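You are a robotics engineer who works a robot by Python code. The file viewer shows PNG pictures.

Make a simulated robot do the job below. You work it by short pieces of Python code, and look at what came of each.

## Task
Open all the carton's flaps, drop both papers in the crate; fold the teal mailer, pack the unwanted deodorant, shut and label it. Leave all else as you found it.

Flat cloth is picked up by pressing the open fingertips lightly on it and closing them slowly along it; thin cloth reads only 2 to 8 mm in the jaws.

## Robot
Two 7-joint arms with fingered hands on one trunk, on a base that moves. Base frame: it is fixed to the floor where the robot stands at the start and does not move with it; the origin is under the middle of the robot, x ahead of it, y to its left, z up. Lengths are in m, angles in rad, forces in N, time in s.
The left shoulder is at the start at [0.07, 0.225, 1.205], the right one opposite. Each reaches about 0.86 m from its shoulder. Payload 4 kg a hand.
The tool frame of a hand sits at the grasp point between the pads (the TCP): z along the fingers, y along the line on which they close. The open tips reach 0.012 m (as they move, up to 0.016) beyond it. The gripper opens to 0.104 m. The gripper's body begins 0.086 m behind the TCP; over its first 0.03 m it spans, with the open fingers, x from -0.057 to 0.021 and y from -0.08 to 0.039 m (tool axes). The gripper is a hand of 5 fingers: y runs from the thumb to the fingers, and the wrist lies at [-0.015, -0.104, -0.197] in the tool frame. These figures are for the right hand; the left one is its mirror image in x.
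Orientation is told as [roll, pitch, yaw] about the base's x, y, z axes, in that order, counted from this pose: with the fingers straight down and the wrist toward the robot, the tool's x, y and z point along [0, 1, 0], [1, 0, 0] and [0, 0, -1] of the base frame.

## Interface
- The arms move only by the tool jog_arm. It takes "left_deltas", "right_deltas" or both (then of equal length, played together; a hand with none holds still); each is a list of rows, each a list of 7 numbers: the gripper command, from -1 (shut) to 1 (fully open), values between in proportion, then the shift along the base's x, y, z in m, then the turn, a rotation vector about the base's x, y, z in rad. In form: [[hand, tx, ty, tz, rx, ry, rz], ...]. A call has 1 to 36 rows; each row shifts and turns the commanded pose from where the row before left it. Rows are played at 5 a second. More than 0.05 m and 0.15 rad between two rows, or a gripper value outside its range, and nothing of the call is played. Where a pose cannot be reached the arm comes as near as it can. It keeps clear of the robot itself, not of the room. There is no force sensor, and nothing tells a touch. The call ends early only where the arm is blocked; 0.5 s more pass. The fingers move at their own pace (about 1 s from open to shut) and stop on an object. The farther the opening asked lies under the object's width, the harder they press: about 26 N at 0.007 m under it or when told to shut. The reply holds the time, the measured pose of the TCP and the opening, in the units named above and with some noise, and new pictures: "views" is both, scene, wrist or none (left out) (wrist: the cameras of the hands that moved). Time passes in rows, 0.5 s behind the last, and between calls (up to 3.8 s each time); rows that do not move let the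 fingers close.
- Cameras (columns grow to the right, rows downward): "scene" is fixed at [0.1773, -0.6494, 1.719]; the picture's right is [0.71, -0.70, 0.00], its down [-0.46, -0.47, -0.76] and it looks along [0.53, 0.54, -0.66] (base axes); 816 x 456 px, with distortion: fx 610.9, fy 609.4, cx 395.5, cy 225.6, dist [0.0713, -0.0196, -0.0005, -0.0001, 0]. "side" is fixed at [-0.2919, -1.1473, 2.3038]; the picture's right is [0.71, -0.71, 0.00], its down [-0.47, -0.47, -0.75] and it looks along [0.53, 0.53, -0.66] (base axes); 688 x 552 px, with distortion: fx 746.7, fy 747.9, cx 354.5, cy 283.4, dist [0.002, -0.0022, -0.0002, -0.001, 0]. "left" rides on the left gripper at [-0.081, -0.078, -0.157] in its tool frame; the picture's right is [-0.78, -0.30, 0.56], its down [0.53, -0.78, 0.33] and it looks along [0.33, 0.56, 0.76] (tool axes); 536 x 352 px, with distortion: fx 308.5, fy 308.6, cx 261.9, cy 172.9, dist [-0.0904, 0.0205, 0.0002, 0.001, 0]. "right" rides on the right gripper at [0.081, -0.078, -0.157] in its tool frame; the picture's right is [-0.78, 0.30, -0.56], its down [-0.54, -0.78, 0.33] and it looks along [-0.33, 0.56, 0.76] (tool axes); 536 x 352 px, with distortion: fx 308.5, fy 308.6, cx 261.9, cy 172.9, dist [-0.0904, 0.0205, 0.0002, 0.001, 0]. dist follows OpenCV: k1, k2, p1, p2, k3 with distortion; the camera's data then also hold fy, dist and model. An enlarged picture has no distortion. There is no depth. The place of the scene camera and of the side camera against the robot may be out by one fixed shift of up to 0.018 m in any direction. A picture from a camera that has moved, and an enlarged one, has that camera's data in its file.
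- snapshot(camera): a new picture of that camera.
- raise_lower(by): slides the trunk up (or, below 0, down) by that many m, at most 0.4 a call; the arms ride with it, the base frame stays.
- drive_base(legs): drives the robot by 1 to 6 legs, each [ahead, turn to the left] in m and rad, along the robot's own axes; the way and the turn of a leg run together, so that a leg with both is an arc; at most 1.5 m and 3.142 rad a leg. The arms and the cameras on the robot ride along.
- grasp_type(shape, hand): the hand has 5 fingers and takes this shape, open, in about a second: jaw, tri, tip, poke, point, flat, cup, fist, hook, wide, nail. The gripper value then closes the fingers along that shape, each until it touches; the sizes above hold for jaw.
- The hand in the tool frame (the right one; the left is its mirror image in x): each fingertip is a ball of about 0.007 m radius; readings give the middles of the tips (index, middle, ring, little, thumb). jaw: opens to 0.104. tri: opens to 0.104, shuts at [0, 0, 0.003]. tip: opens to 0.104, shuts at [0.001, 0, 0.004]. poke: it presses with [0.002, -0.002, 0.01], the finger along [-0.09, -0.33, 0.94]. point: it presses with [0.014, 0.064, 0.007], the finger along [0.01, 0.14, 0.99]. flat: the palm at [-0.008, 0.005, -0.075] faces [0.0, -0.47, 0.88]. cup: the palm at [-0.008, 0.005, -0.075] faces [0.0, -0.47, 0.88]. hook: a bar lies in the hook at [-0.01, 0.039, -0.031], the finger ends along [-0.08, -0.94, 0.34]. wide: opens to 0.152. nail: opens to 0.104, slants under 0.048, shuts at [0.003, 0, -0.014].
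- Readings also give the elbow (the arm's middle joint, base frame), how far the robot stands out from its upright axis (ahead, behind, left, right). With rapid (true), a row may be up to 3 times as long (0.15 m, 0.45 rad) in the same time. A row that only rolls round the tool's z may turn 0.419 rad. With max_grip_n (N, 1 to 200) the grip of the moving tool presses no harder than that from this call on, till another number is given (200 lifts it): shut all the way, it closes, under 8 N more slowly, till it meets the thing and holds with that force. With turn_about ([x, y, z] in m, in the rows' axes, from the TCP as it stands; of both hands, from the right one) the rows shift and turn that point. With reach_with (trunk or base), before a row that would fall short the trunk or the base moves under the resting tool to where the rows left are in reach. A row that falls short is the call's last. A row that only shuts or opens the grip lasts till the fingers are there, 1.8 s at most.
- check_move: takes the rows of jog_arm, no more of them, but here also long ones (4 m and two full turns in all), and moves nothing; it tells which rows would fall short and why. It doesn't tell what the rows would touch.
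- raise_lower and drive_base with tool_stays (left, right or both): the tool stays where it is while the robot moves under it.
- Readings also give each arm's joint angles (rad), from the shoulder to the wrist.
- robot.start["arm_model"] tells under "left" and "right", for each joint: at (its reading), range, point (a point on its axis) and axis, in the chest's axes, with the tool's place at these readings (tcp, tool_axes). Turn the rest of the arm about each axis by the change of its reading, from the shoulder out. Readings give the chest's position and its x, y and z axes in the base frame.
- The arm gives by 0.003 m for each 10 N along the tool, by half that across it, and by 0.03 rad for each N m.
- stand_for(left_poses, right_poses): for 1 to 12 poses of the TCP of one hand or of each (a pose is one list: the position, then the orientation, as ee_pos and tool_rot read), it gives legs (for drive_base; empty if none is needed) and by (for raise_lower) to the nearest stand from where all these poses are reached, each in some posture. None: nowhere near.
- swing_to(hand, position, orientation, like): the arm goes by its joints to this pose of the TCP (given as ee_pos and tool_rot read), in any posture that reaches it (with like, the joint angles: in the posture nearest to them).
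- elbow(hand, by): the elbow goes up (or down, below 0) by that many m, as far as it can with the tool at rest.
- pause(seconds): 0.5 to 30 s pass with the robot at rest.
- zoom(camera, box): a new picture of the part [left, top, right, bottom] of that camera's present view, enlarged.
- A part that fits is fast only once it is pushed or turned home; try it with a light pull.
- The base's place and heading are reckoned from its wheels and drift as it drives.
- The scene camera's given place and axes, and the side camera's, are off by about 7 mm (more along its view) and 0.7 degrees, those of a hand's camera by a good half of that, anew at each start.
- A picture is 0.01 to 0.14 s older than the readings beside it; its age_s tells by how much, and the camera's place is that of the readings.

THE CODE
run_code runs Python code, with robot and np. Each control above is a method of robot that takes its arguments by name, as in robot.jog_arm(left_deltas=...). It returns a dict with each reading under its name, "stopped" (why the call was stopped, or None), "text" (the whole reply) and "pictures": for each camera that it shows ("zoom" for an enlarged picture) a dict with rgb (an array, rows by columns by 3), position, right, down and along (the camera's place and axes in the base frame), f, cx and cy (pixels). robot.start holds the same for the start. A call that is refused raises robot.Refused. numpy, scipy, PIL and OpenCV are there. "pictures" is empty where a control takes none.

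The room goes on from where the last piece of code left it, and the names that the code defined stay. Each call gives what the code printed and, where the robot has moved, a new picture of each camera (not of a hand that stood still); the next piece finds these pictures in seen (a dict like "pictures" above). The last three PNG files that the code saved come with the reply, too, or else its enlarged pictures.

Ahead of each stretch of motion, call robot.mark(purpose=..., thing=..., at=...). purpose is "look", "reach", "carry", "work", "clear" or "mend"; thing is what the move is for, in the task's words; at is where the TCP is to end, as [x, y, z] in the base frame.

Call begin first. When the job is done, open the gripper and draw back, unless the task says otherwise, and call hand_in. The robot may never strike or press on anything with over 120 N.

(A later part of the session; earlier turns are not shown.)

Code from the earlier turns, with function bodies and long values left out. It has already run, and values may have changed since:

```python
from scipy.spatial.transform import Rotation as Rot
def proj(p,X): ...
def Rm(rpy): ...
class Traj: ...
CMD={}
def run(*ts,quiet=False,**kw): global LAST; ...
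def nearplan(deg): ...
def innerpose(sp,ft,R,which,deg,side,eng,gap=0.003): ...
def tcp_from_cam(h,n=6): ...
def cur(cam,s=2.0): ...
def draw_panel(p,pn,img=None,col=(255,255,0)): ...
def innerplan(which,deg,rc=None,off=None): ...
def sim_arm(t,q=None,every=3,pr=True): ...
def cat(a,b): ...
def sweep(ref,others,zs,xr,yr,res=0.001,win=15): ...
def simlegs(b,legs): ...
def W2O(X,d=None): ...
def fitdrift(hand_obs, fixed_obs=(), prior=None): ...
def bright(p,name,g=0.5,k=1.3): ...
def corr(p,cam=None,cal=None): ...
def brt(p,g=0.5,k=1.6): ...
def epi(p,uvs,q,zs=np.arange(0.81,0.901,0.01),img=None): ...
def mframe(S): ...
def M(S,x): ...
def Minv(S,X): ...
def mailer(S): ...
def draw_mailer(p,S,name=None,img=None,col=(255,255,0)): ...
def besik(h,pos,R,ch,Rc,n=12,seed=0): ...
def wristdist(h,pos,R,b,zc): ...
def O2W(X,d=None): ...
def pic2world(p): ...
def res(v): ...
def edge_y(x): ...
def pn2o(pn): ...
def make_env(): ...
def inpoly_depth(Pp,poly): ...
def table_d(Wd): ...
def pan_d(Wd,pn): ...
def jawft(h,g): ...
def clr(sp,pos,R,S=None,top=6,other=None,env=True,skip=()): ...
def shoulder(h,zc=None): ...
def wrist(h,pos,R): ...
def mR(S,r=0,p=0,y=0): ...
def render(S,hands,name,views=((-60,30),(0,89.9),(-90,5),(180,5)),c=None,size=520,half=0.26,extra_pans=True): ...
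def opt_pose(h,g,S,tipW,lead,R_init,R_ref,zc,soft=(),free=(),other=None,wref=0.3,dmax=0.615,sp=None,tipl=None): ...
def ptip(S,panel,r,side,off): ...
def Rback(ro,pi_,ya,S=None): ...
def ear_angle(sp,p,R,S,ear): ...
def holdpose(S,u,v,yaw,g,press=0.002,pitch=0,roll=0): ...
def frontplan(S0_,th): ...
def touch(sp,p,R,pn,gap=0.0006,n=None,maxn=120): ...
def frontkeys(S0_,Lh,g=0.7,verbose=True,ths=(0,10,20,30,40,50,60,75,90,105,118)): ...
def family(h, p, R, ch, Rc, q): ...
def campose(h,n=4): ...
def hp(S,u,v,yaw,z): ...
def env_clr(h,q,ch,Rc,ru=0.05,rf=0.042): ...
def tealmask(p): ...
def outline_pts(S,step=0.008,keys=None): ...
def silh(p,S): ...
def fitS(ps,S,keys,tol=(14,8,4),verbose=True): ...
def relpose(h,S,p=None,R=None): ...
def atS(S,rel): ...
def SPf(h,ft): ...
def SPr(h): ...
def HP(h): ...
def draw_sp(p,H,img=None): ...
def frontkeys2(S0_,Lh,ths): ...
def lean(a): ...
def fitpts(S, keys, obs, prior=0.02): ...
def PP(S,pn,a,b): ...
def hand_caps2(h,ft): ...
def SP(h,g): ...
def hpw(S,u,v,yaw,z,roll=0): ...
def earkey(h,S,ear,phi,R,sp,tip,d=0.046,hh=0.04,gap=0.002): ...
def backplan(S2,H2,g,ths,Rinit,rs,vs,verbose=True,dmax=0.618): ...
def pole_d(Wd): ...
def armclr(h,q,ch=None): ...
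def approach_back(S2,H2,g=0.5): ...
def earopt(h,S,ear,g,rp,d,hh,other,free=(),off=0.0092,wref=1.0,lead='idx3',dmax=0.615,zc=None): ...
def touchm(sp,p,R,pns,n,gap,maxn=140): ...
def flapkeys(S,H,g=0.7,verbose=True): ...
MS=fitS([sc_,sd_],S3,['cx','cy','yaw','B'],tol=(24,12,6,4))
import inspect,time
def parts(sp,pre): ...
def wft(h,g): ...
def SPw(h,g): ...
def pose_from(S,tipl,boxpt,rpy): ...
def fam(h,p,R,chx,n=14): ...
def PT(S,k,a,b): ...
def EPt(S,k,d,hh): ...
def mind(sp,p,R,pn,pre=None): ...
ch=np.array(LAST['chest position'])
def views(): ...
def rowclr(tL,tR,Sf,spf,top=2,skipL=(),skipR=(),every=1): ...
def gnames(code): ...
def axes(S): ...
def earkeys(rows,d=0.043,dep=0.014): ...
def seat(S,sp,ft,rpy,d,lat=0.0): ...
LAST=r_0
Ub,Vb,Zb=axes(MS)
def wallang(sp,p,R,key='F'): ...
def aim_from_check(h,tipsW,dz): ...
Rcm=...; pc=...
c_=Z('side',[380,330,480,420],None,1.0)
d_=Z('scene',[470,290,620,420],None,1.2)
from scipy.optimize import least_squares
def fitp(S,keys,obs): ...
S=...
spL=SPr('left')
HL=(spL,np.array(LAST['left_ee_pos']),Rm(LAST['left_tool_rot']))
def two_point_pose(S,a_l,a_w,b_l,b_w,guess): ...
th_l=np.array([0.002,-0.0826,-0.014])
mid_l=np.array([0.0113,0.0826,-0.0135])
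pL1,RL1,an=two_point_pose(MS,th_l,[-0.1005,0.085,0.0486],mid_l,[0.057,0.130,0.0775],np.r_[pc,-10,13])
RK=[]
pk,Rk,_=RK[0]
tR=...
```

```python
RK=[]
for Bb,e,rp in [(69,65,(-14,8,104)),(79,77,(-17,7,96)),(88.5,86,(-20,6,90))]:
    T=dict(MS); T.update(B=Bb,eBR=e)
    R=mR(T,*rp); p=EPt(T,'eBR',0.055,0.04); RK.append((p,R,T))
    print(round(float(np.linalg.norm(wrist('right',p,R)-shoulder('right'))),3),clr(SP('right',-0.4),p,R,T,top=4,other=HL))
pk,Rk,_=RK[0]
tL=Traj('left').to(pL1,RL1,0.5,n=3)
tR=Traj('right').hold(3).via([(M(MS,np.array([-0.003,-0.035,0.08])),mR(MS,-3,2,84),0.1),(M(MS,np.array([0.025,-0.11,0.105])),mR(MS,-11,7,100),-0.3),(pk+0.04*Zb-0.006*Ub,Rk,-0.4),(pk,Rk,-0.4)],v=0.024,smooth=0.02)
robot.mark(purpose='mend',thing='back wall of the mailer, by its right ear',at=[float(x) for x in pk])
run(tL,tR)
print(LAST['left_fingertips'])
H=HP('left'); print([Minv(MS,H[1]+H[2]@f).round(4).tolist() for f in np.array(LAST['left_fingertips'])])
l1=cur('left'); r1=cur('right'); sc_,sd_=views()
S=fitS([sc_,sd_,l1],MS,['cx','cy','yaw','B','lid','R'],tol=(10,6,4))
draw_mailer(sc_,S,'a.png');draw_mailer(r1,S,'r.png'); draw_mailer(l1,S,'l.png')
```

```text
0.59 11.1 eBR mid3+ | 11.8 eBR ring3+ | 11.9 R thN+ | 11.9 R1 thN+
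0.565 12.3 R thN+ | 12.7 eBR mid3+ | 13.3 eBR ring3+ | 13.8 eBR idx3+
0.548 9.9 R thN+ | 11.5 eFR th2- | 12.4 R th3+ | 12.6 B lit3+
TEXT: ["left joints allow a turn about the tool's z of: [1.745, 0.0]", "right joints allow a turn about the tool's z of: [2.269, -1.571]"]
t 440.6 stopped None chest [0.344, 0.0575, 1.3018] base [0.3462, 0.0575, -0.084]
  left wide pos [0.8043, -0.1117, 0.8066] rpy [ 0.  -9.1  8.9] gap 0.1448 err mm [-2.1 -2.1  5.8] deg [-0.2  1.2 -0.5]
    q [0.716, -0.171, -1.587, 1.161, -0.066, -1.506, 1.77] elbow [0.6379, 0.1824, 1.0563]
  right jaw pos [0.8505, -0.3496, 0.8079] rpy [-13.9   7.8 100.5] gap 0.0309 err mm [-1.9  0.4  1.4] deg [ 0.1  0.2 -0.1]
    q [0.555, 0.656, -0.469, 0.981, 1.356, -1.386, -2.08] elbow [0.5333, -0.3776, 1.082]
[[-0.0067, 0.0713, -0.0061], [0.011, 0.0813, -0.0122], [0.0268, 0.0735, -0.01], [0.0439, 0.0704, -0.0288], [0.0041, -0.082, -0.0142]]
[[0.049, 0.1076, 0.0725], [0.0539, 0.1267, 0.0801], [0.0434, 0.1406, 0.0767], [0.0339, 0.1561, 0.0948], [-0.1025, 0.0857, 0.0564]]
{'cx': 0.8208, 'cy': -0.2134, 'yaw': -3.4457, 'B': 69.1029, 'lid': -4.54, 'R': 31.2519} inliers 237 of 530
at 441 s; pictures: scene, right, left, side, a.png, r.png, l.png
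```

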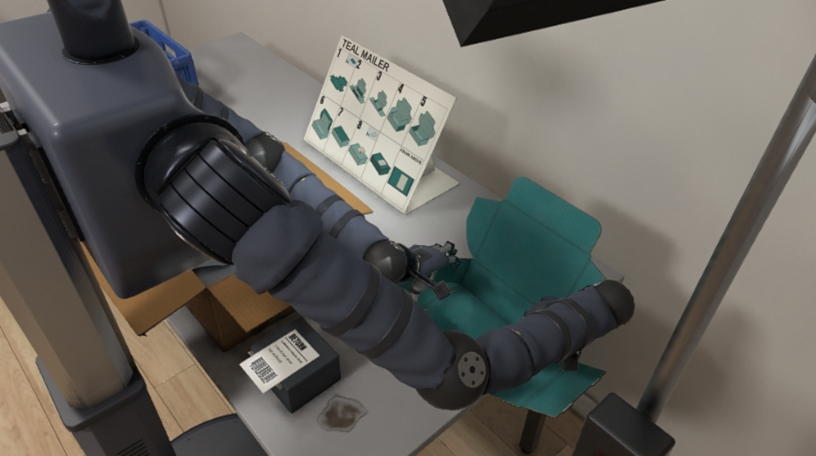

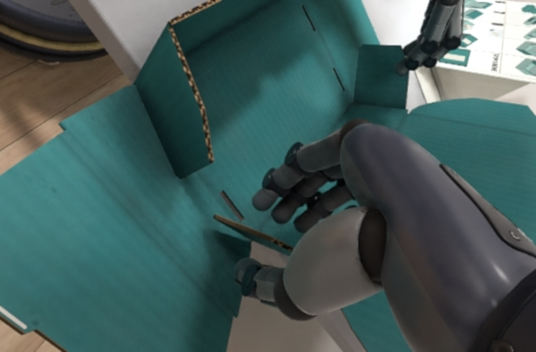

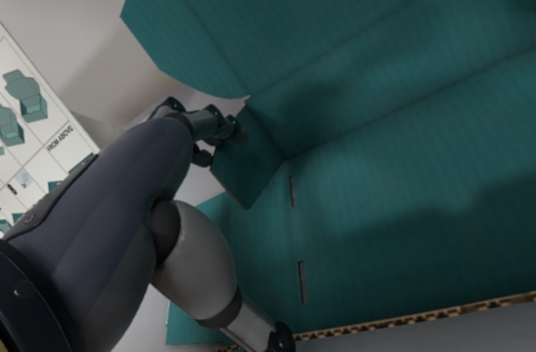

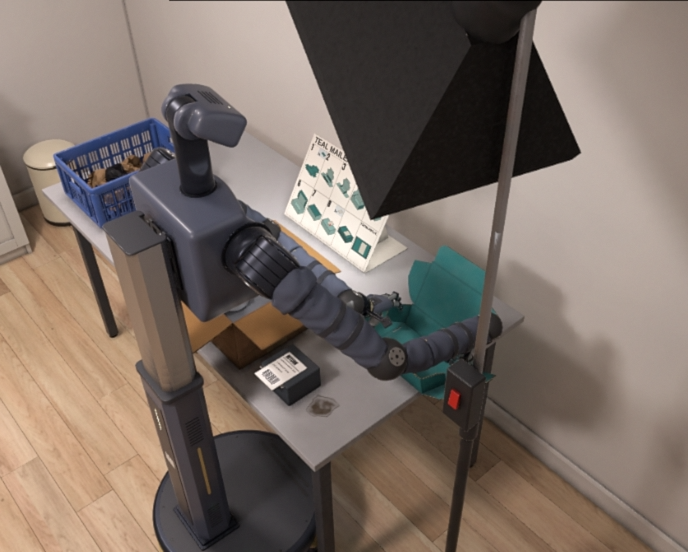

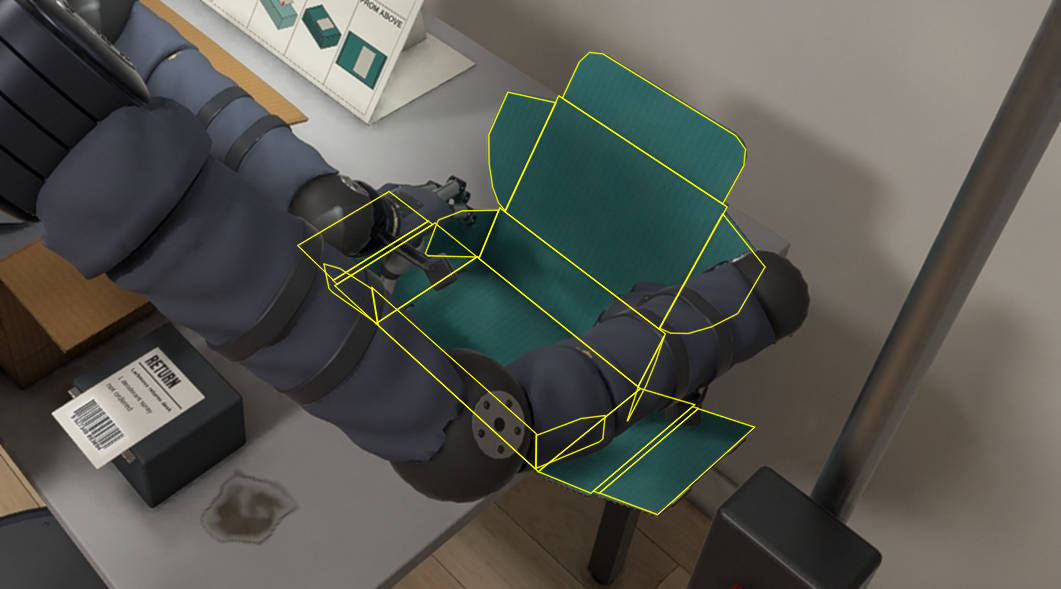

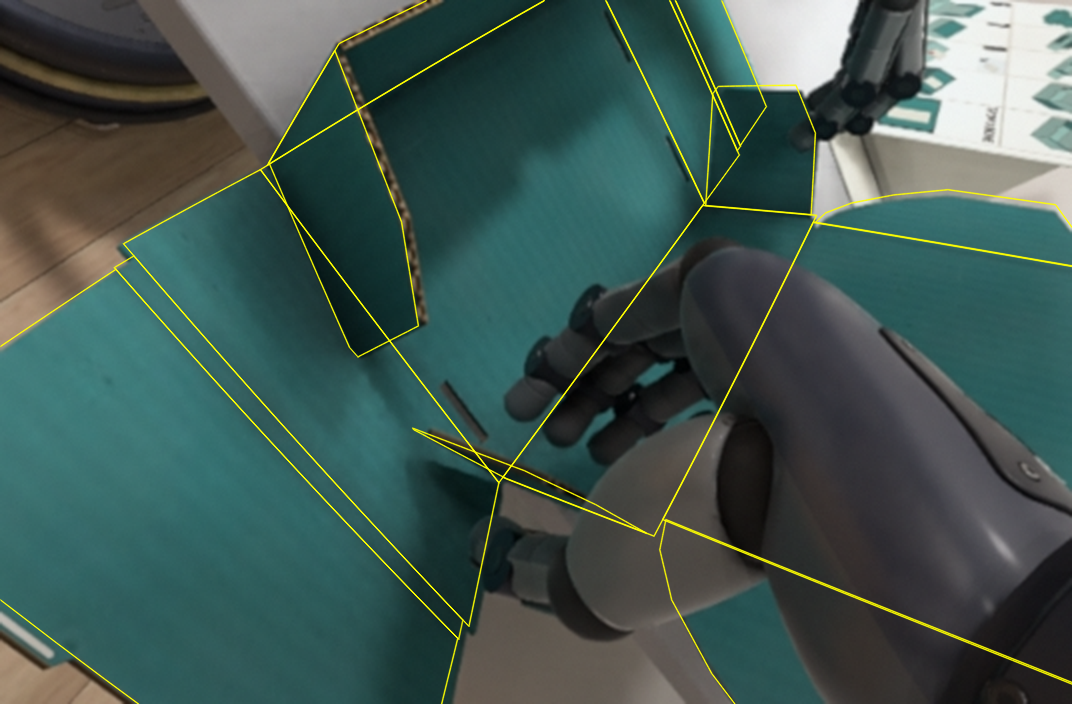

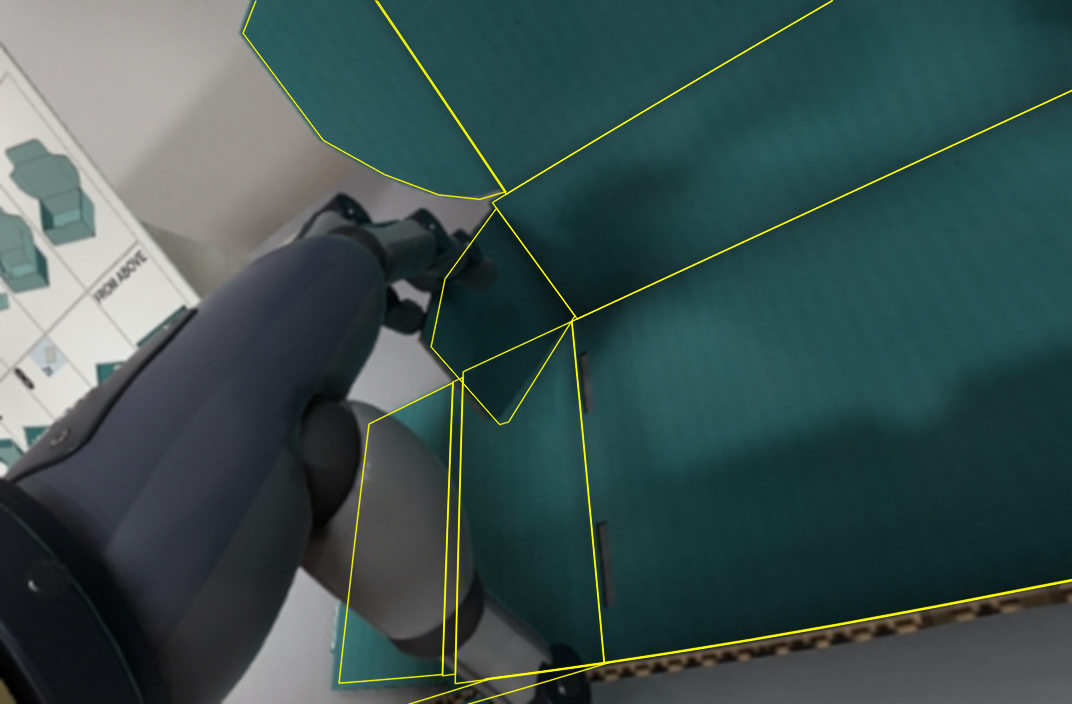

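```python
pL2,RL2,an=two_point_pose(MS,th_l,[-0.0995,0.085,0.0486],mid_l,[0.057,0.130,0.0660],np.r_[pL1,-7,13]); print(an)
tR=Traj('right').hold(1,g=-1.0).hold(1)
robot.mark(purpose='work',thing='back wall of the mailer',at=[float(x) for x in RK[2][0]])
run(tR,max_grip_n=10,quiet=True); print(LAST['right_finger_gap'],LAST['right_fingertips'])
if LAST['right_finger_gap']<0.008:
    tR=Traj('right').via([(p,R,-1.0) for p,R,T in RK[1:]],v=0.008,smooth=0.005)
    tL=Traj('left').hold(len(tR.p)-1).to(pL2,RL2,0.5,n=3)
    run(tL,tR)
H=HP('left'); print([Minv(MS,H[1]+H[2]@f).round(4).tolist() for f in np.array(LAST['left_fingertips'])])
l1=cur('left'); r1=cur('right'); sc_,sd_=views()
S=dict(MS); S.update(B=88,eBR=86,eBL=60,F=83)
S=fitS([sc_,sd_,l1,r1],S,['cx','cy','yaw','B','lid','R','eBL'],tol=(10,6,4))
draw_mailer(sc_,S,'a.png');draw_mailer(r1,S,'r.png'); draw_mailer(l1,S,'l.png')
```

```text
[-6.2194 12.6688]
TEXT: ["right joints allow a turn about the tool's z of: [2.269, -1.571]"]
0.0 [[0.007, 0.0054, 0.0047], [-0.0116, 0.0065, 0.0044], [-0.0275, 0.0061, 0.0013], [-0.0431, 0.0016, -0.0116], [0.0007, -0.0093, 0.0032]]
TEXT: ["left joints allow a turn about the tool's z of: [1.571, 0.0]", "right joints allow a turn about the tool's z of: [1.92, -2.967]"]
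t 444.9 stopped None chest [0.3428, 0.0585, 1.3014] base [0.3461, 0.0575, -0.084]
  left wide pos [0.8052, -0.1106, 0.8036] rpy [-0.2 -5.7  9. ] gap 0.1448 err mm [-2.  -0.8  8.7] deg [-0.3  0.4 -0.3]
    q [0.717, -0.169, -1.552, 1.147, -0.017, -1.477, 1.735] elbow [0.6389, 0.1834, 1.0591]
  right jaw pos [0.8314, -0.3287, 0.7971] rpy [-20.2   6.   86.7] gap 0.0 err mm [-0.6  0.7  4.4] deg [ 0.  -0.2  0.1]
    q [0.295, 0.702, -0.354, 1.258, 1.361, -1.138, -1.862] elbow [0.4721, -0.3906, 1.0626]
[[0.0507, 0.1091, 0.0655], [0.056, 0.1284, 0.0725], [0.0467, 0.1453, 0.0695], [0.0367, 0.1579, 0.0878], [-0.101, 0.0863, 0.0583]]
{'cx': 0.8181, 'cy': -0.2128, 'yaw': -3.3744, 'B': 81.8144, 'lid': 0.4299, 'R': 29.3283, 'eBL': 62.9184} inliers 366 of 605
at 445 s; pictures: scene, right, left, side, a.png, r.png, l.png
```

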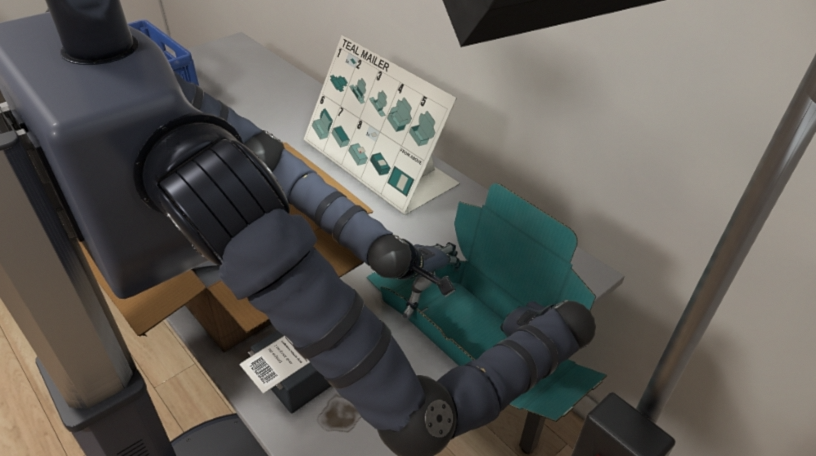

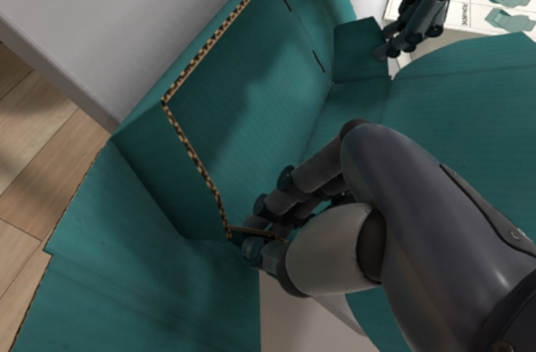

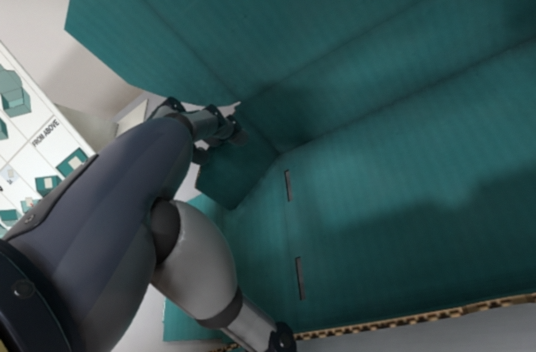

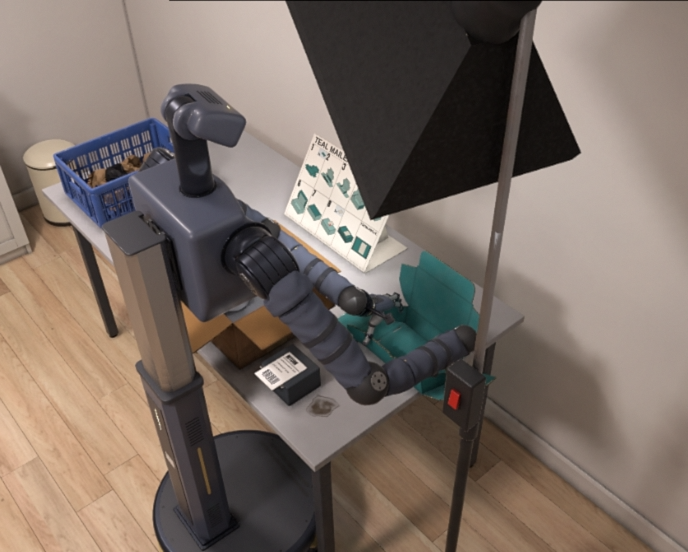

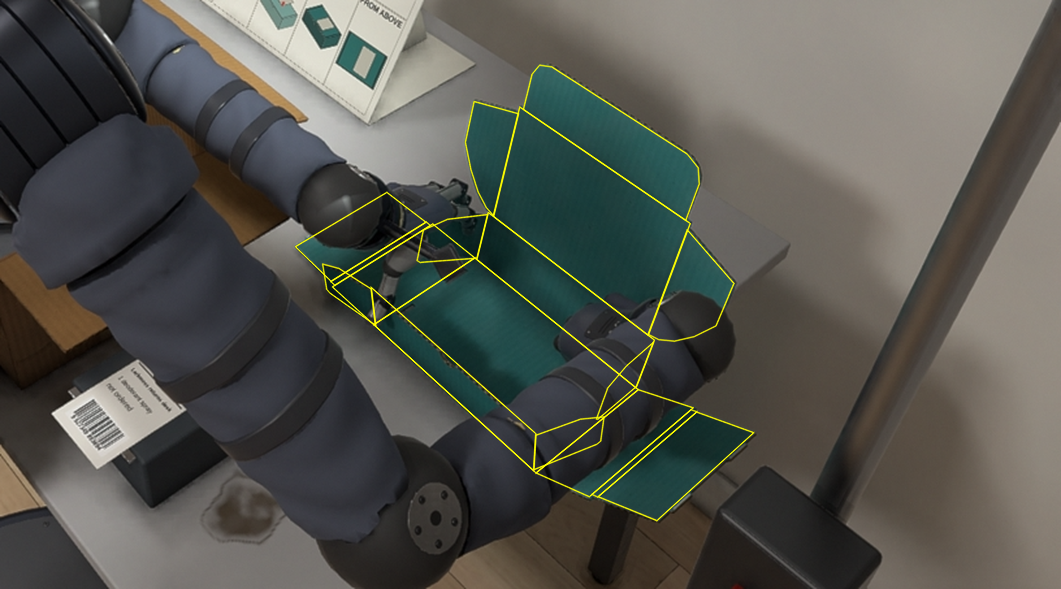

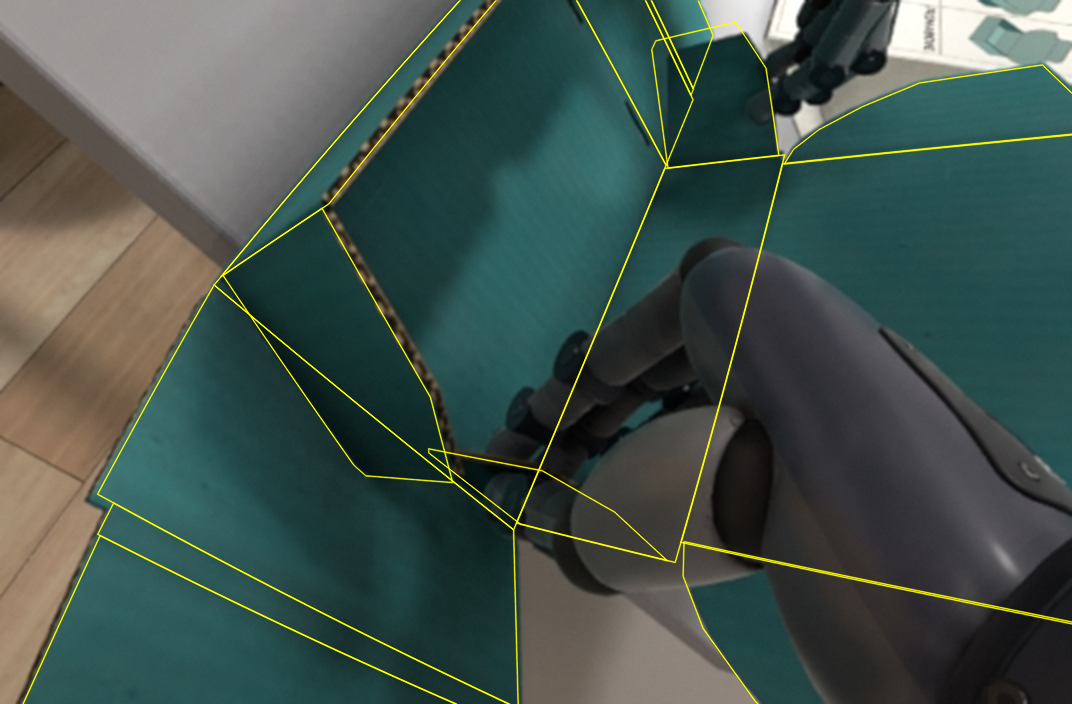

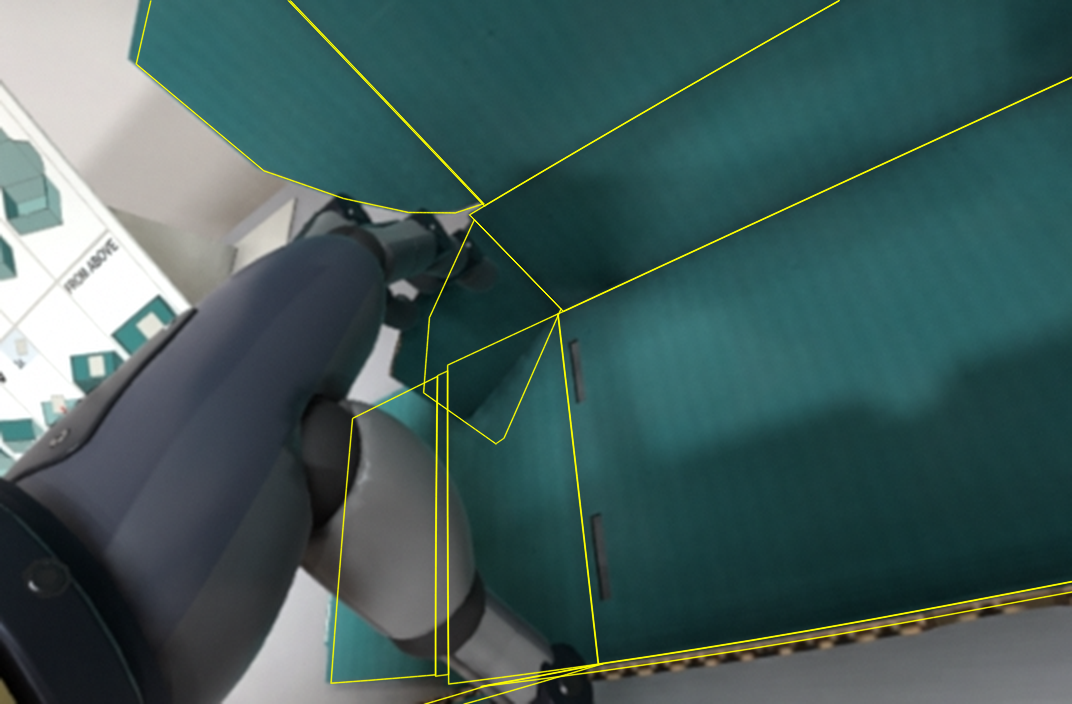

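```python
MS.update(S); MS.update(eBL=52,F=82.5,eFR=72); Ub,Vb,Zb=axes(MS)
def rot_about(p,R,c,axis,deg):
    Q_=Rot.from_rotvec(np.radians(deg)*np.array(axis)).as_matrix(); return c+Q_@(p-c),Q_@R
cB=M(MS,np.array([0.074,0,0]))
pr_,Rr_=rot_about(CMD['right'][0],CMD['right'][1],cB,Vb,-5.0); pr_=pr_+0.002*Zb
pLa,RLa,an=two_point_pose(MS,th_l,[-0.0970,0.085,0.0486],mid_l,[0.057,0.130,0.0765],np.r_[pL2,-9,13])
pLb,RLb,an=two_point_pose(MS,th_l,[-0.0958,0.085,0.0495],mid_l,[0.057,0.1295,0.0650],np.r_[pL2,-6,13]); print(an,Minv(MS,pLb+RLb@mid_l))
tL=Traj('left').to(pLa,RLa,0.5,n=2).hold(2).to(pLb,RLb,0.5,n=2)
tR=Traj('right').hold(1).to(pr_,Rr_,-1.0,n=3)
robot.mark(purpose='work',thing='back and front walls of the mailer',at=[float(x) for x in pr_])
run(tL,tR)
H=HP('left'); print([Minv(MS,H[1]+H[2]@f).round(4).tolist() for f in np.array(LAST['left_fingertips'])])
l1=cur('left'); r1=cur('right'); sc_,sd_=views()
S=dict(MS); S.update(B=86,F=86,eFR=77)
S=fitS([sc_,sd_,l1,r1],S,['cx','cy','yaw','B','lid','R','eBL'],tol=(10,6,4))
draw_mailer(sc_,S,'a.png');draw_mailer(r1,S,'r.png'); draw_mailer(l1,S,'l.png')
```

```text
[-5.5571 12.5575] [0.0627 0.1298 0.065 ]
TEXT: ["left joints allow a turn about the tool's z of: [1.571, 0.0]", "right joints allow a turn about the tool's z of: [1.745, -3.316]"]
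t 446.6 stopped None chest [0.3431, 0.0582, 1.3014] base [0.3462, 0.0575, -0.084]
  left wide pos [0.8078, -0.1135, 0.8043] rpy [-0.1 -4.9  8.8] gap 0.1449 err mm [-2.5 -2.5  9.4] deg [-0.2  0.7 -0.4]
    q [0.719, -0.173, -1.536, 1.133, -0.009, -1.463, 1.716] elbow [0.6418, 0.1805, 1.061]
  right jaw pos [0.8273, -0.3287, 0.7917] rpy [-25.   6.  86.] gap 0.0 err mm [-1.3  0.5  1.8] deg [ 0.   0.  -0.1]
    q [0.215, 0.71, -0.314, 1.314, 1.375, -1.051, -1.915] elbow [0.4517, -0.3901, 1.0551]
[[0.0542, 0.1069, 0.0651], [0.0605, 0.1261, 0.0729], [0.0506, 0.1421, 0.071], [0.0407, 0.1558, 0.0876], [-0.0982, 0.0848, 0.0603]]
{'cx': 0.8189, 'cy': -0.2132, 'yaw': -3.6923, 'B': 85.5416, 'lid': 0.9765, 'R': 20.0037, 'eBL': 60.3525} inliers 365 of 607
at 447 s; pictures: scene, right, left, side, a.png, r.png, l.png
```

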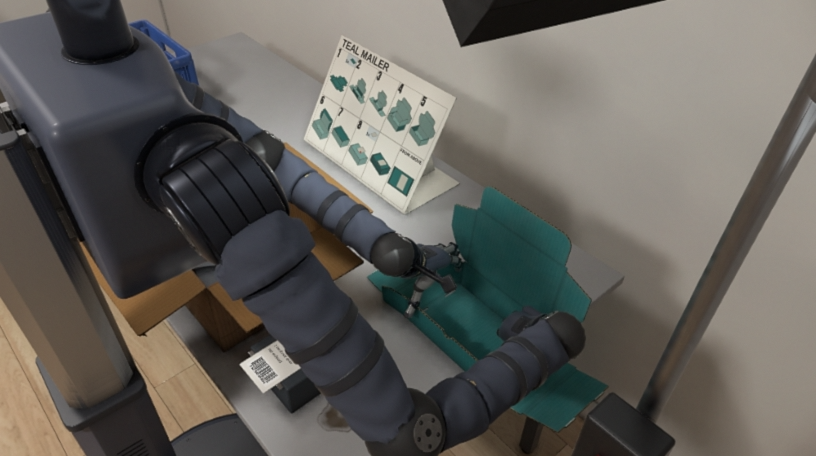

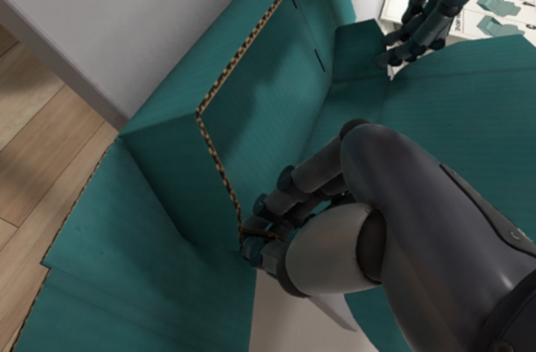

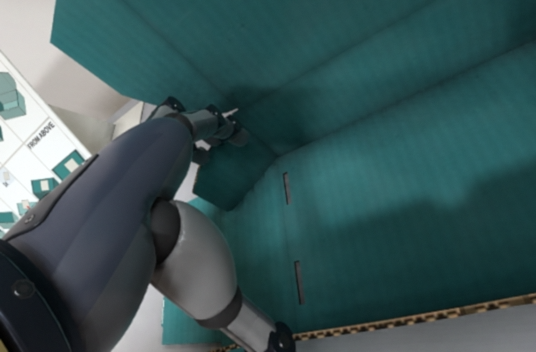

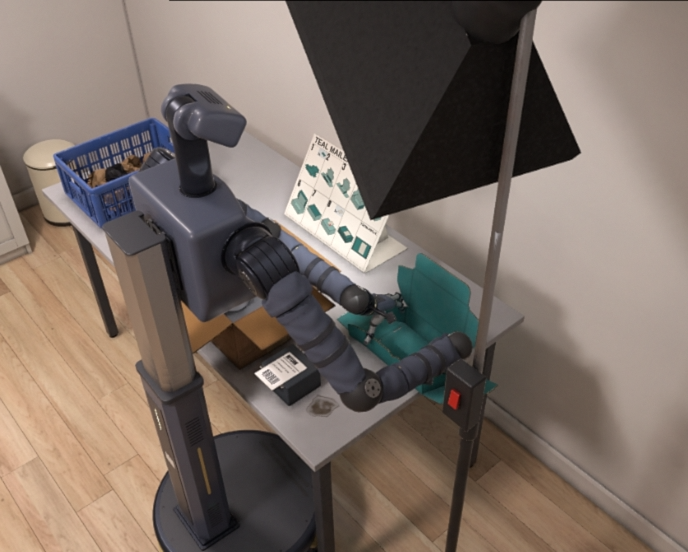

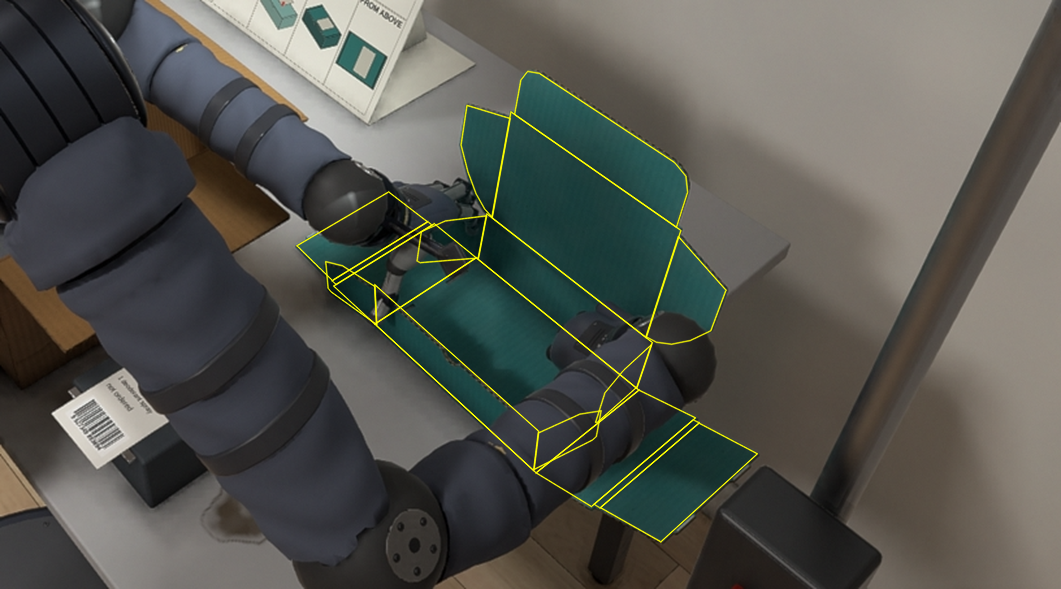

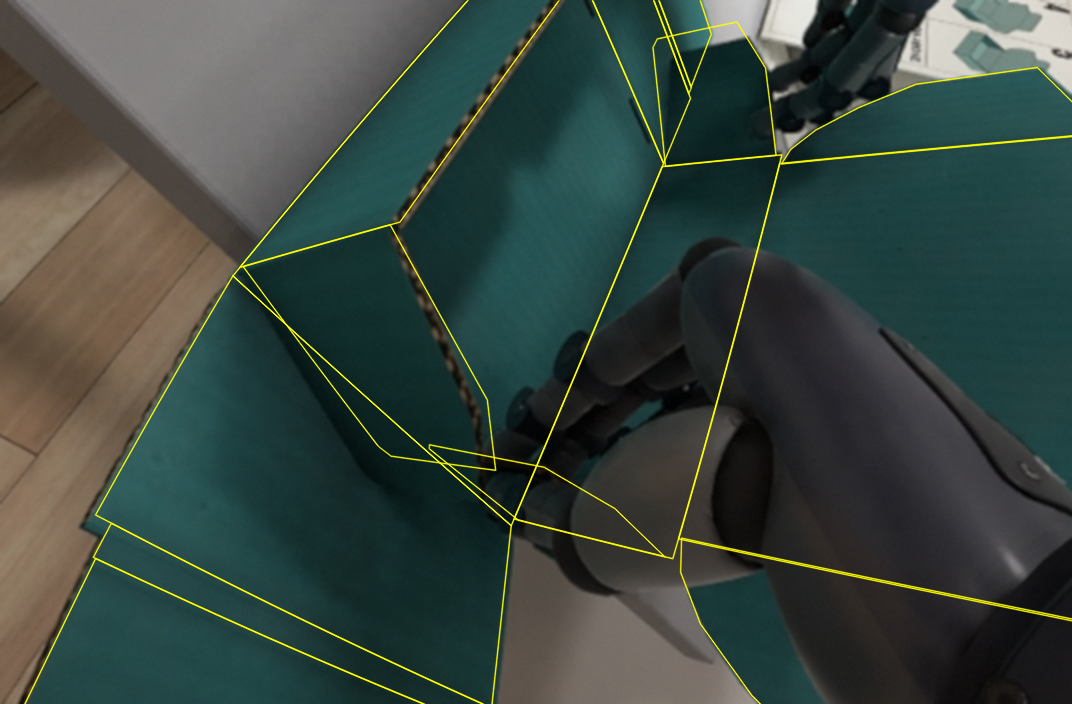

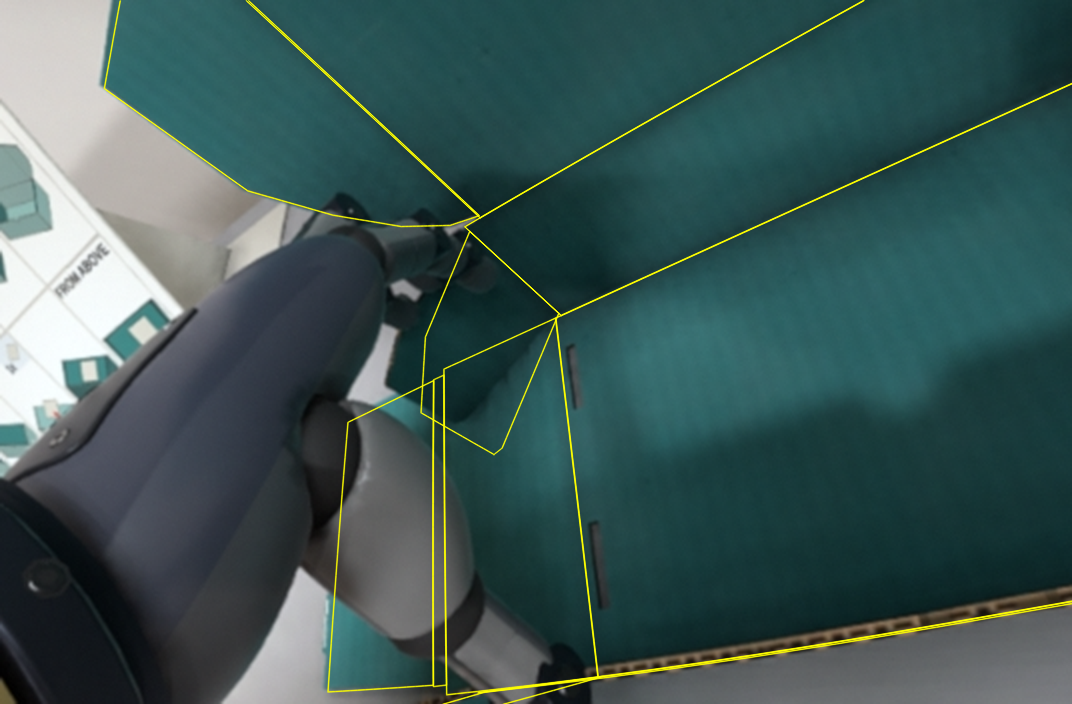

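```python
MS.update(S); MS.update(eBL=50,F=86,eFR=73.5,eBR=86); Ub,Vb,Zb=axes(MS)
from scipy.optimize import minimize
LEN=np.array([0.068,0.007,0.065])
def chain2(th):
    a=np.cumsum(th); P=[np.array([-0.1155,0.0])]
    for L_,x in zip(LEN,a): P.append(P[-1]+L_*np.array([-np.cos(x),np.sin(x)]))
    return np.array(P)
def segq(P,X):
    best=np.full(len(X),9.0); si=np.zeros(len(X),int); ti=np.zeros(len(X))
    for i in range(3):
        d=P[i+1]-P[i]; t=np.clip((X-P[i])@d/(d@d),0,1); e=np.linalg.norm(X-P[i]-t[:,None]*d,axis=1)
        m=e<best; best[m]=e[m]; si[m]=i; ti[m]=t[m]
    return best,si,ti
EARP=np.array([[-0.1125,h_] for h_ in (0.0645,0.06,0.05,0.04,0.03,0.02,0.01)])
def hand2d(S,sp,p,R,sgn=1):
    c,r,n=sp; W=p+c@R.T; o=M(S,np.zeros(3)); U_,V_,Z_=axes(S); B=np.c_[(W-o)@U_,(W-o)@V_*sgn,(W-o)@Z_]
    m=np.abs(B[:,0])<0.072; return B[:,1:],r,n,m
def simroll(S,poses,mu=0.6,th0=(33,0,0),set0=(35,0,0),k=(0.14,0.13,0.13),sgn=1,mun=0.15,sub=3,log=True):
    th=np.radians(th0); st=np.radians(set0); k=np.array(k); out=[]; prev=None; Xp=None
    for ii,(sp,p,R) in enumerate(poses):
        X1,r,n,m=hand2d(S,sp,p,R,sgn)
        X0=X1 if Xp is None or len(Xp)!=len(X1) else Xp; Xp=X1
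        for ss in range(1,sub+1):
            X=X0+(X1-X0)*ss/sub; Xo=X0+(X1-X0)*(ss-1)/sub
            P0=chain2(th); d0,si,ti=segq(P0,Xo); near=m&(d0-r<0.02)
            N0=np.maximum(0,r+0.0015-d0)*600*m; cs=np.where(N0>1e-3)[0]
            mus=np.array([mun if x.endswith('N') else mu for x in n[cs]])
            Q0=P0[si[cs]]+ti[cs,None]*(P0[si[cs]+1]-P0[si[cs]]); nn=Xo[cs]-Q0; nn/=np.linalg.norm(nn,axis=1,keepdims=True)+1e-12; tt=np.c_[-nn[:,1],nn[:,0]]
            def E(t):
                P=chain2(t); e=0.5*np.sum(k*(t-st)**2)
                if near.any(): d,_,_=segq(P,X[near]); e+=300*np.sum(np.maximum(0,r[near]+0.0015-d)**2)
                de,_,_=segq(P,EARP); e+=3000*np.sum(np.maximum(0,0.0029-de)**2)
                e+=3000*max(0,0.0015-P[3,1])**2+20*max(0,t[0]-1.59)**2
                if len(cs):
                    Q=P[si[cs]]+ti[cs,None]*(P[si[cs]+1]-P[si[cs]]); sl=np.sum(((Q-Q0)-(X[cs]-Xo[cs]))*tt,axis=1)
                    e+=np.sum(mus*N0[cs]*np.sqrt(sl**2+0.0003**2))
                return e*1000
            th=minimize(E,th,method='L-BFGS-B',bounds=[(max(-0.25,t-0.25),min(2.4,t+0.25)) for t in th]).x
            st=np.maximum(st,0.59*(th-0.19))
        P=chain2(th); d,si,ti=segq(P,X1); N=np.maximum(0,r+0.0015-d)*600*m
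        cl={}
        for j in np.where(N>0.02)[0]: key=(n[j],int(si[j])); cl[key]=(cl.get(key,(0,0))[0]+N[j],ti[j]*LEN[si[j]])
        out.append((np.degrees(th),cl,P))
        if log: print(ii,np.degrees(th).round(0),' '.join(f"{a}@{b}:{v[0]:.1f}N/{v[1]*1000:.0f}" for (a,b),v in cl.items()))
    return out
def rpose(S,idx_vh,rpy,g,u=-0.018,h='right'):
    R=mR(S,*rpy); ft=jawft(h,g); return M(S,np.array([u,idx_vh[0],idx_vh[1]]))-R@np.array(ft[0]),R,g
KEYS=[((-0.252,0.058),(0,-20,45),-0.7),((-0.215,0.085),(0,-25,55),-0.7),((-0.17,0.10),(0,-28,68),-0.7),((-0.135,0.104),(-3,-30,78),-0.6),((-0.105,0.10),(-4,-32,85),-0.4),((-0.082,0.088),(-5,-32,88),-0.25),((-0.068,0.068),(-5,-20,89),-0.15),((-0.070,0.046),(-5,-6,90),-0.22),((-0.083,0.033),(-5,0,90),-0.5),((-0.100,0.029),(-5,0,90),-0.82)]
KP=[rpose(MS,*k_) for k_ in KEYS]
for (p,R,g) in KP: print(round(float(np.linalg.norm(wrist('right',p,R)-shoulder('right'))),3),Minv(MS,p+R@np.array(jawft('right',g)[4])).round(3),end=' | ')
t=Traj('right',start=KP[0]).via(KP[1:],v=0.009,smooth=0.008)
poses=[(SP('right',g),p,R) for p,R,g in zip(t.p,t.R,t.g)]
print(len(poses)); t0=time.time(); o=simroll(MS,poses,mu=0.6); print(time.time()-t0)
```

```text
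0.611 [-0.034 -0.277  0.048] | 0.608 [-0.029 -0.242  0.073] | 0.612 [-0.023 -0.198  0.087] | 0.613 [-0.019 -0.167  0.087] | 0.623 [-0.016 -0.145  0.077] | 0.626 [-0.014 -0.129  0.061] | 0.598 [-0.013 -0.124  0.049] | 0.571 [-0.012 -0.125  0.042] | 0.564 [-0.012 -0.124  0.035] | 0.57 [-0.012 -0.124  0.031] | 29
0 [35. -0. -0.] 
1 [35. -0. -0.] 
2 [36.  1.  1.] idx2@2:0.1N/65
3 [39.  2.  2.] idx2@2:0.2N/65
4 [41.  4.  4.] idx2@2:0.3N/65
5 [44.  6.  5.] idx2@2:0.3N/65
6 [46.  7.  7.] idx2@2:0.4N/65
7 [48.  9.  8.] idx2@2:0.4N/65
8 [50. 10. 10.] idx2@2:0.4N/65
9 [53. 12. 11.] idx2@2:0.4N/63
10 [43.  5.  4.] th2@2:2.2N/65
11 [45.  7.  5.] th2@2:0.1N/61 th3@2:0.1N/43
12 [49.  8.  5.] th3@2:0.3N/39
13 [52.  9.  6.] th3@2:0.4N/34
14 [55. 10.  7.] th3@2:0.5N/29
15 [59. 10.  7.] th3@2:0.7N/24
16 [62. 10.  7.] th3@2:0.8N/18
17 [67. 10.  6.] th3@2:1.0N/12
18 [71.  8.  3.] th3@2:1.2N/6
19 [76.  5.  0.] th3@1:1.3N/7
20 [80.  1.  0.] th3@1:1.4N/0
21 [83.  1.  0.] th3@0:1.6N/61
22 [85. -2. -3.] palm@2:1.3N/65 th3@0:1.9N/55
23 [88. -3. -7.] palm@2:9.9N/65 th3@0:0.2N/50
24 [ 90.   5. -14.] palm@2:30.9N/65
25 [ 90.  11. -14.] palm@2:59.5N/65 th1@2:0.3N/50
26 [ 90.  11. -14.] palm@2:81.8N/65 th1@2:4.5N/31
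27 [ 91.   0. -14.] palm@2:81.6N/65 th1@2:19.4N/30
28 [ 91.  -5. -14.] palm@2:77.4N/65 th1@2:21.6N/30
2.371664524078369
at 447 s; pictures: none, as the robot has not moved
```

```python
KEYS=[((-0.250,0.045),(-5,-20,45),-0.7),((-0.212,0.077),(-8,-24,55),-0.7),((-0.176,0.092),(-12,-28,65),-0.7),((-0.140,0.096),(-15,-31,73),-0.55),((-0.112,0.090),(-16,-33,78),-0.25),((-0.092,0.084),(-16,-33,81),-0.14),((-0.074,0.078),(-14,-30,84),-0.17),((-0.067,0.061),(-10,-17,87),-0.13),((-0.070,0.045),(-6,-6,90),-0.22),((-0.083,0.033),(-4,0,90),-0.5),((-0.100,0.029),(-3,0,90),-0.82)]
KP=[rpose(MS,*k_,u=-0.015) for k_ in KEYS]
for (p,R,g) in KP: print(round(float(np.linalg.norm(wrist('right',p,R)-shoulder('right'))),3),Minv(MS,p+R@np.array(jawft('right',g)[4])).round(3),end=' | ')
t=Traj('right',start=KP[0]).via(KP[1:],v=0.009,smooth=0.008)
poses=[(SP('right',g),p,R) for p,R,g in zip(t.p,t.R,t.g)]
print(len(poses)); o=simroll(MS,poses,mu=0.6)
```

```text
0.604 [-0.032 -0.275  0.036] | 0.587 [-0.027 -0.239  0.066] | 0.582 [-0.022 -0.204  0.08 ] | 0.584 [-0.02  -0.174  0.078] | 0.594 [-0.019 -0.159  0.063] | 0.598 [-0.018 -0.144  0.054] | 0.594 [-0.015 -0.126  0.051] | 0.578 [-0.012 -0.125  0.045] | 0.571 [-0.009 -0.125  0.041] | 0.569 [-0.009 -0.124  0.034] | 0.577 [-0.009 -0.124  0.03 ] | 29
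0 [35. -0. -0.] 
1 [35.  0.  0.] 
2 [38.  2.  2.] idx2@2:0.2N/65
3 [40.  4.  4.] idx1@2:0.3N/65 idx2@2:0.3N/65
4 [42.  5.  5.] idx1@2:0.3N/65 idx2@2:0.2N/65
5 [45.  6.  6.] idx1@2:0.2N/65 idx2@2:0.1N/65
6 [47.  7.  7.] idx1@2:0.1N/65 idx2@2:0.1N/65
7 [49.  9.  8.] idx1@2:0.2N/65 idx2@2:0.2N/65
8 [51. 11. 10.] idx1@2:0.3N/65 idx2@2:0.2N/65
9 [53. 12. 11.] idx1@2:0.3N/65 idx2@2:0.2N/65
10 [56. 14. 11.] idx1@2:0.2N/65 idx2@2:0.2N/65
11 [43. 10.  9.] ring3@2:0.2N/53 lit3@2:0.1N/65
12 [35.  2.  1.] 
13 [35.  2.  1.] 
14 [35.  2.  1.] 
15 [35.  2.  1.] 
16 [35.  2.  1.] 
17 [35.  2.  1.] 
18 [35.  2.  1.] 
19 [35.  2.  1.] 
20 [35.  2.  1.] 
21 [35.  2.  1.] 
22 [35.  2.  1.] 
23 [35.  2.  1.] 
24 [35.  2.  1.] 
25 [35.  2.  1.] 
26 [35.  2.  1.] 
27 [35.  2.  1.] 
28 [35.  2.  1.]
at 447 s; pictures: none, as the robot has not moved
```

```python
def simroll(S,poses,mu=0.6,th0=(33,0,0),set0=(35,0,0),k=(0.14,0.13,0.13),sgn=1,mun=0.15,sub=6,log=True,every=1):
    th=np.radians(th0); st=np.radians(set0); k=np.array(k); out=[]; Xp=None; KC=1000.
    for ii,(sp,p,R) in enumerate(poses):
        X1,r,n,m=hand2d(S,sp,p,R,sgn)
        X0=X1 if Xp is None or len(Xp)!=len(X1) else Xp; Xp=X1
        for ss in range(1,sub+1):
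            X=X0+(X1-X0)*ss/sub; Xo=X0+(X1-X0)*(ss-1)/sub
            P0=chain2(th); d0,si,ti=segq(P0,Xo); near=m&(d0-r<0.012)
            N0=np.maximum(0,r+0.0015-d0)*KC*m; cs=np.where(N0>1e-3)[0]
            mus=np.array([mun if x.endswith('N') else mu for x in n[cs]])
            Q0=P0[si[cs]]+ti[cs,None]*(P0[si[cs]+1]-P0[si[cs]]); nn=Xo[cs]-Q0; nn/=np.linalg.norm(nn,axis=1,keepdims=True)+1e-12; tt=np.c_[-nn[:,1],nn[:,0]]
            def E(t):
                P=chain2(t); e=0.5*np.sum(k*(t-st)**2)
                if near.any(): d,_,_=segq(P,X[near]); e+=KC/2*np.sum(np.maximum(0,r[near]+0.0015-d)**2)
                de,_,_=segq(P,EARP); e+=3000*np.sum(np.maximum(0,0.0029-de)**2)
                e+=3000*max(0,0.0015-P[3,1])**2+20*max(0,t[0]-1.59)**2
                if len(cs):
                    Q=P[si[cs]]+ti[cs,None]*(P[si[cs]+1]-P[si[cs]]); sl=np.sum(((Q-Q0)-(X[cs]-Xo[cs]))*tt,axis=1)
                    e+=np.sum(mus*N0[cs]*np.sqrt(sl**2+0.0001**2))
                return e*1000
            for it in range(4):
                tn=minimize(E,th,method='L-BFGS-B',bounds=[(max(-0.25,t-0.012),min(2.4,t+0.012+0.03*(i>0))) for i,t in enumerate(th)]).x
                done=np.abs(tn-th).max()<0.011; th=tn
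                if done: break
            st=np.maximum(st,0.59*(th-0.19))
        P=chain2(th); d,si,ti=segq(P,X1); N=np.maximum(0,r+0.0015-d)*KC*m
        cl={}
        for j in np.where(N>0.02)[0]: key=(n[j],int(si[j])); cl[key]=(cl.get(key,(0,0))[0]+N[j],ti[j]*LEN[si[j]])
        out.append((np.degrees(th),cl,P))
        if log and (ii%every==0 or ii==len(poses)-1): print(ii,np.degrees(th).round(0),' '.join(f"{a}@{b}:{v[0]:.1f}N/{v[1]*1000:.0f}" for (a,b),v in cl.items()))
    return out
o=simroll(MS,poses,mu=0.8); print(); o=simroll(MS,poses,mu=0.15,every=2)
```

```text
0 [35. -0. -0.] 
1 [35.  0.  0.] 
2 [37.  2.  2.] idx2@2:0.6N/65
3 [38.  6.  5.] idx1@2:0.4N/65 idx2@2:0.9N/65
4 [40.  7.  7.] idx1@2:0.4N/65 idx2@2:0.7N/65
5 [44.  7.  7.] idx1@2:0.3N/65 idx2@2:0.3N/65
6 [47.  8.  7.] idx1@2:0.2N/65 idx2@2:0.2N/65
7 [49.  9.  9.] idx1@2:0.2N/65 idx2@2:0.2N/65
8 [50. 12. 11.] idx1@2:0.3N/65 idx2@2:0.2N/65
9 [53. 13. 11.] idx1@2:0.3N/65 idx2@2:0.2N/65
10 [56. 14. 11.] idx1@2:0.2N/65 idx2@2:0.2N/65
11 [57. 16. 13.] idx1@2:0.1N/65 idx2@2:0.3N/61
12 [60. 19. 15.] idx2@2:0.7N/43
13 [64. 21. 15.] idx2@2:0.4N/41 idxN@2:0.6N/20
14 [71. 18. 12.] idxN@2:1.1N/18
15 [75. 21. 14.] idx2@2:0.1N/36 idx3@2:2.0N/20 idxN@2:4.7N/17
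16 [78. 29. 19.] idx3@2:1.3N/18 idxN@2:4.2N/18
17 [84. 31. 19.] idx3@2:3.2N/17 idxN@2:1.3N/18
18 [89. 35. 21.] idx3@2:3.1N/16 idxN@2:1.3N/19 midN@2:0.6N/16
19 [90. 45. 22.] idx3@2:3.4N/19 idxN@2:2.1N/24 midN@2:1.1N/20
20 [90. 52. 26.] idx3@2:3.7N/25 idxN@2:3.4N/32 midN@2:2.0N/27
21 [90. 54. 37.] idx3@2:0.9N/31 idxN@2:0.6N/39
22 [90. 57. 43.] idx3@2:1.2N/37 idxN@2:0.3N/45
23 [90. 61. 48.] idx3@2:1.4N/40 idxN@2:0.1N/49
24 [88. 67. 53.] idx3@2:1.4N/45 mid3@2:0.1N/43 th3@0:0.1N/44
25 [87. 73. 59.] idx3@2:1.2N/48 mid3@2:0.3N/47 th3@0:0.5N/41
26 [86. 76. 72.] idx3@2:1.2N/47 mid3@2:0.6N/46 th3@0:2.6N/37
27 [88. 79. 88.] idx3@2:1.4N/42 mid3@2:1.1N/42 th3@0:1.7N/32
28 [88. 85. 92.] idx3@2:1.4N/41 mid3@2:1.3N/40 th3@0:0.9N/31

0 [35. -0. -0.] 
2 [38.  2.  2.] idx2@2:0.1N/65
4 [43.  5.  5.] idx1@2:0.3N/65
6 [47.  8.  7.] idx1@2:0.2N/65 idx2@2:0.1N/65
8 [51. 11. 10.] idx1@2:0.4N/65 idx2@2:0.1N/65
10 [55. 14. 12.] idx1@2:0.2N/65 idx2@2:0.2N/65
12 [61. 17. 13.] idx2@2:0.6N/42
14 [72. 18. 12.] idx2@2:0.1N/38 idxN@2:1.0N/17
16 [82. 19. 12.] idx3@2:3.7N/17 idxN@2:2.9N/15
18 [90. 33. 17.] idx3@2:3.1N/15 idxN@2:1.2N/17 midN@2:0.5N/14
20 [90. 49. 30.] idx3@2:3.8N/25 idxN@2:3.5N/32 midN@2:2.0N/28
22 [87. 55. 47.] idx3@2:1.1N/40 th3@0:0.8N/50 idxN@2:0.3N/49
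24 [87. 64. 57.] idx3@2:1.4N/48 mid3@2:0.1N/46 th3@0:1.4N/44
26 [86. 75. 72.] idx3@2:1.2N/47 mid3@2:0.6N/46 th3@0:2.7N/37
28 [89. 88. 89.] idx3@2:1.4N/40 mid3@2:1.3N/39 th3@0:0.9N/31
at 447 s; pictures: none, as the robot has not moved
```

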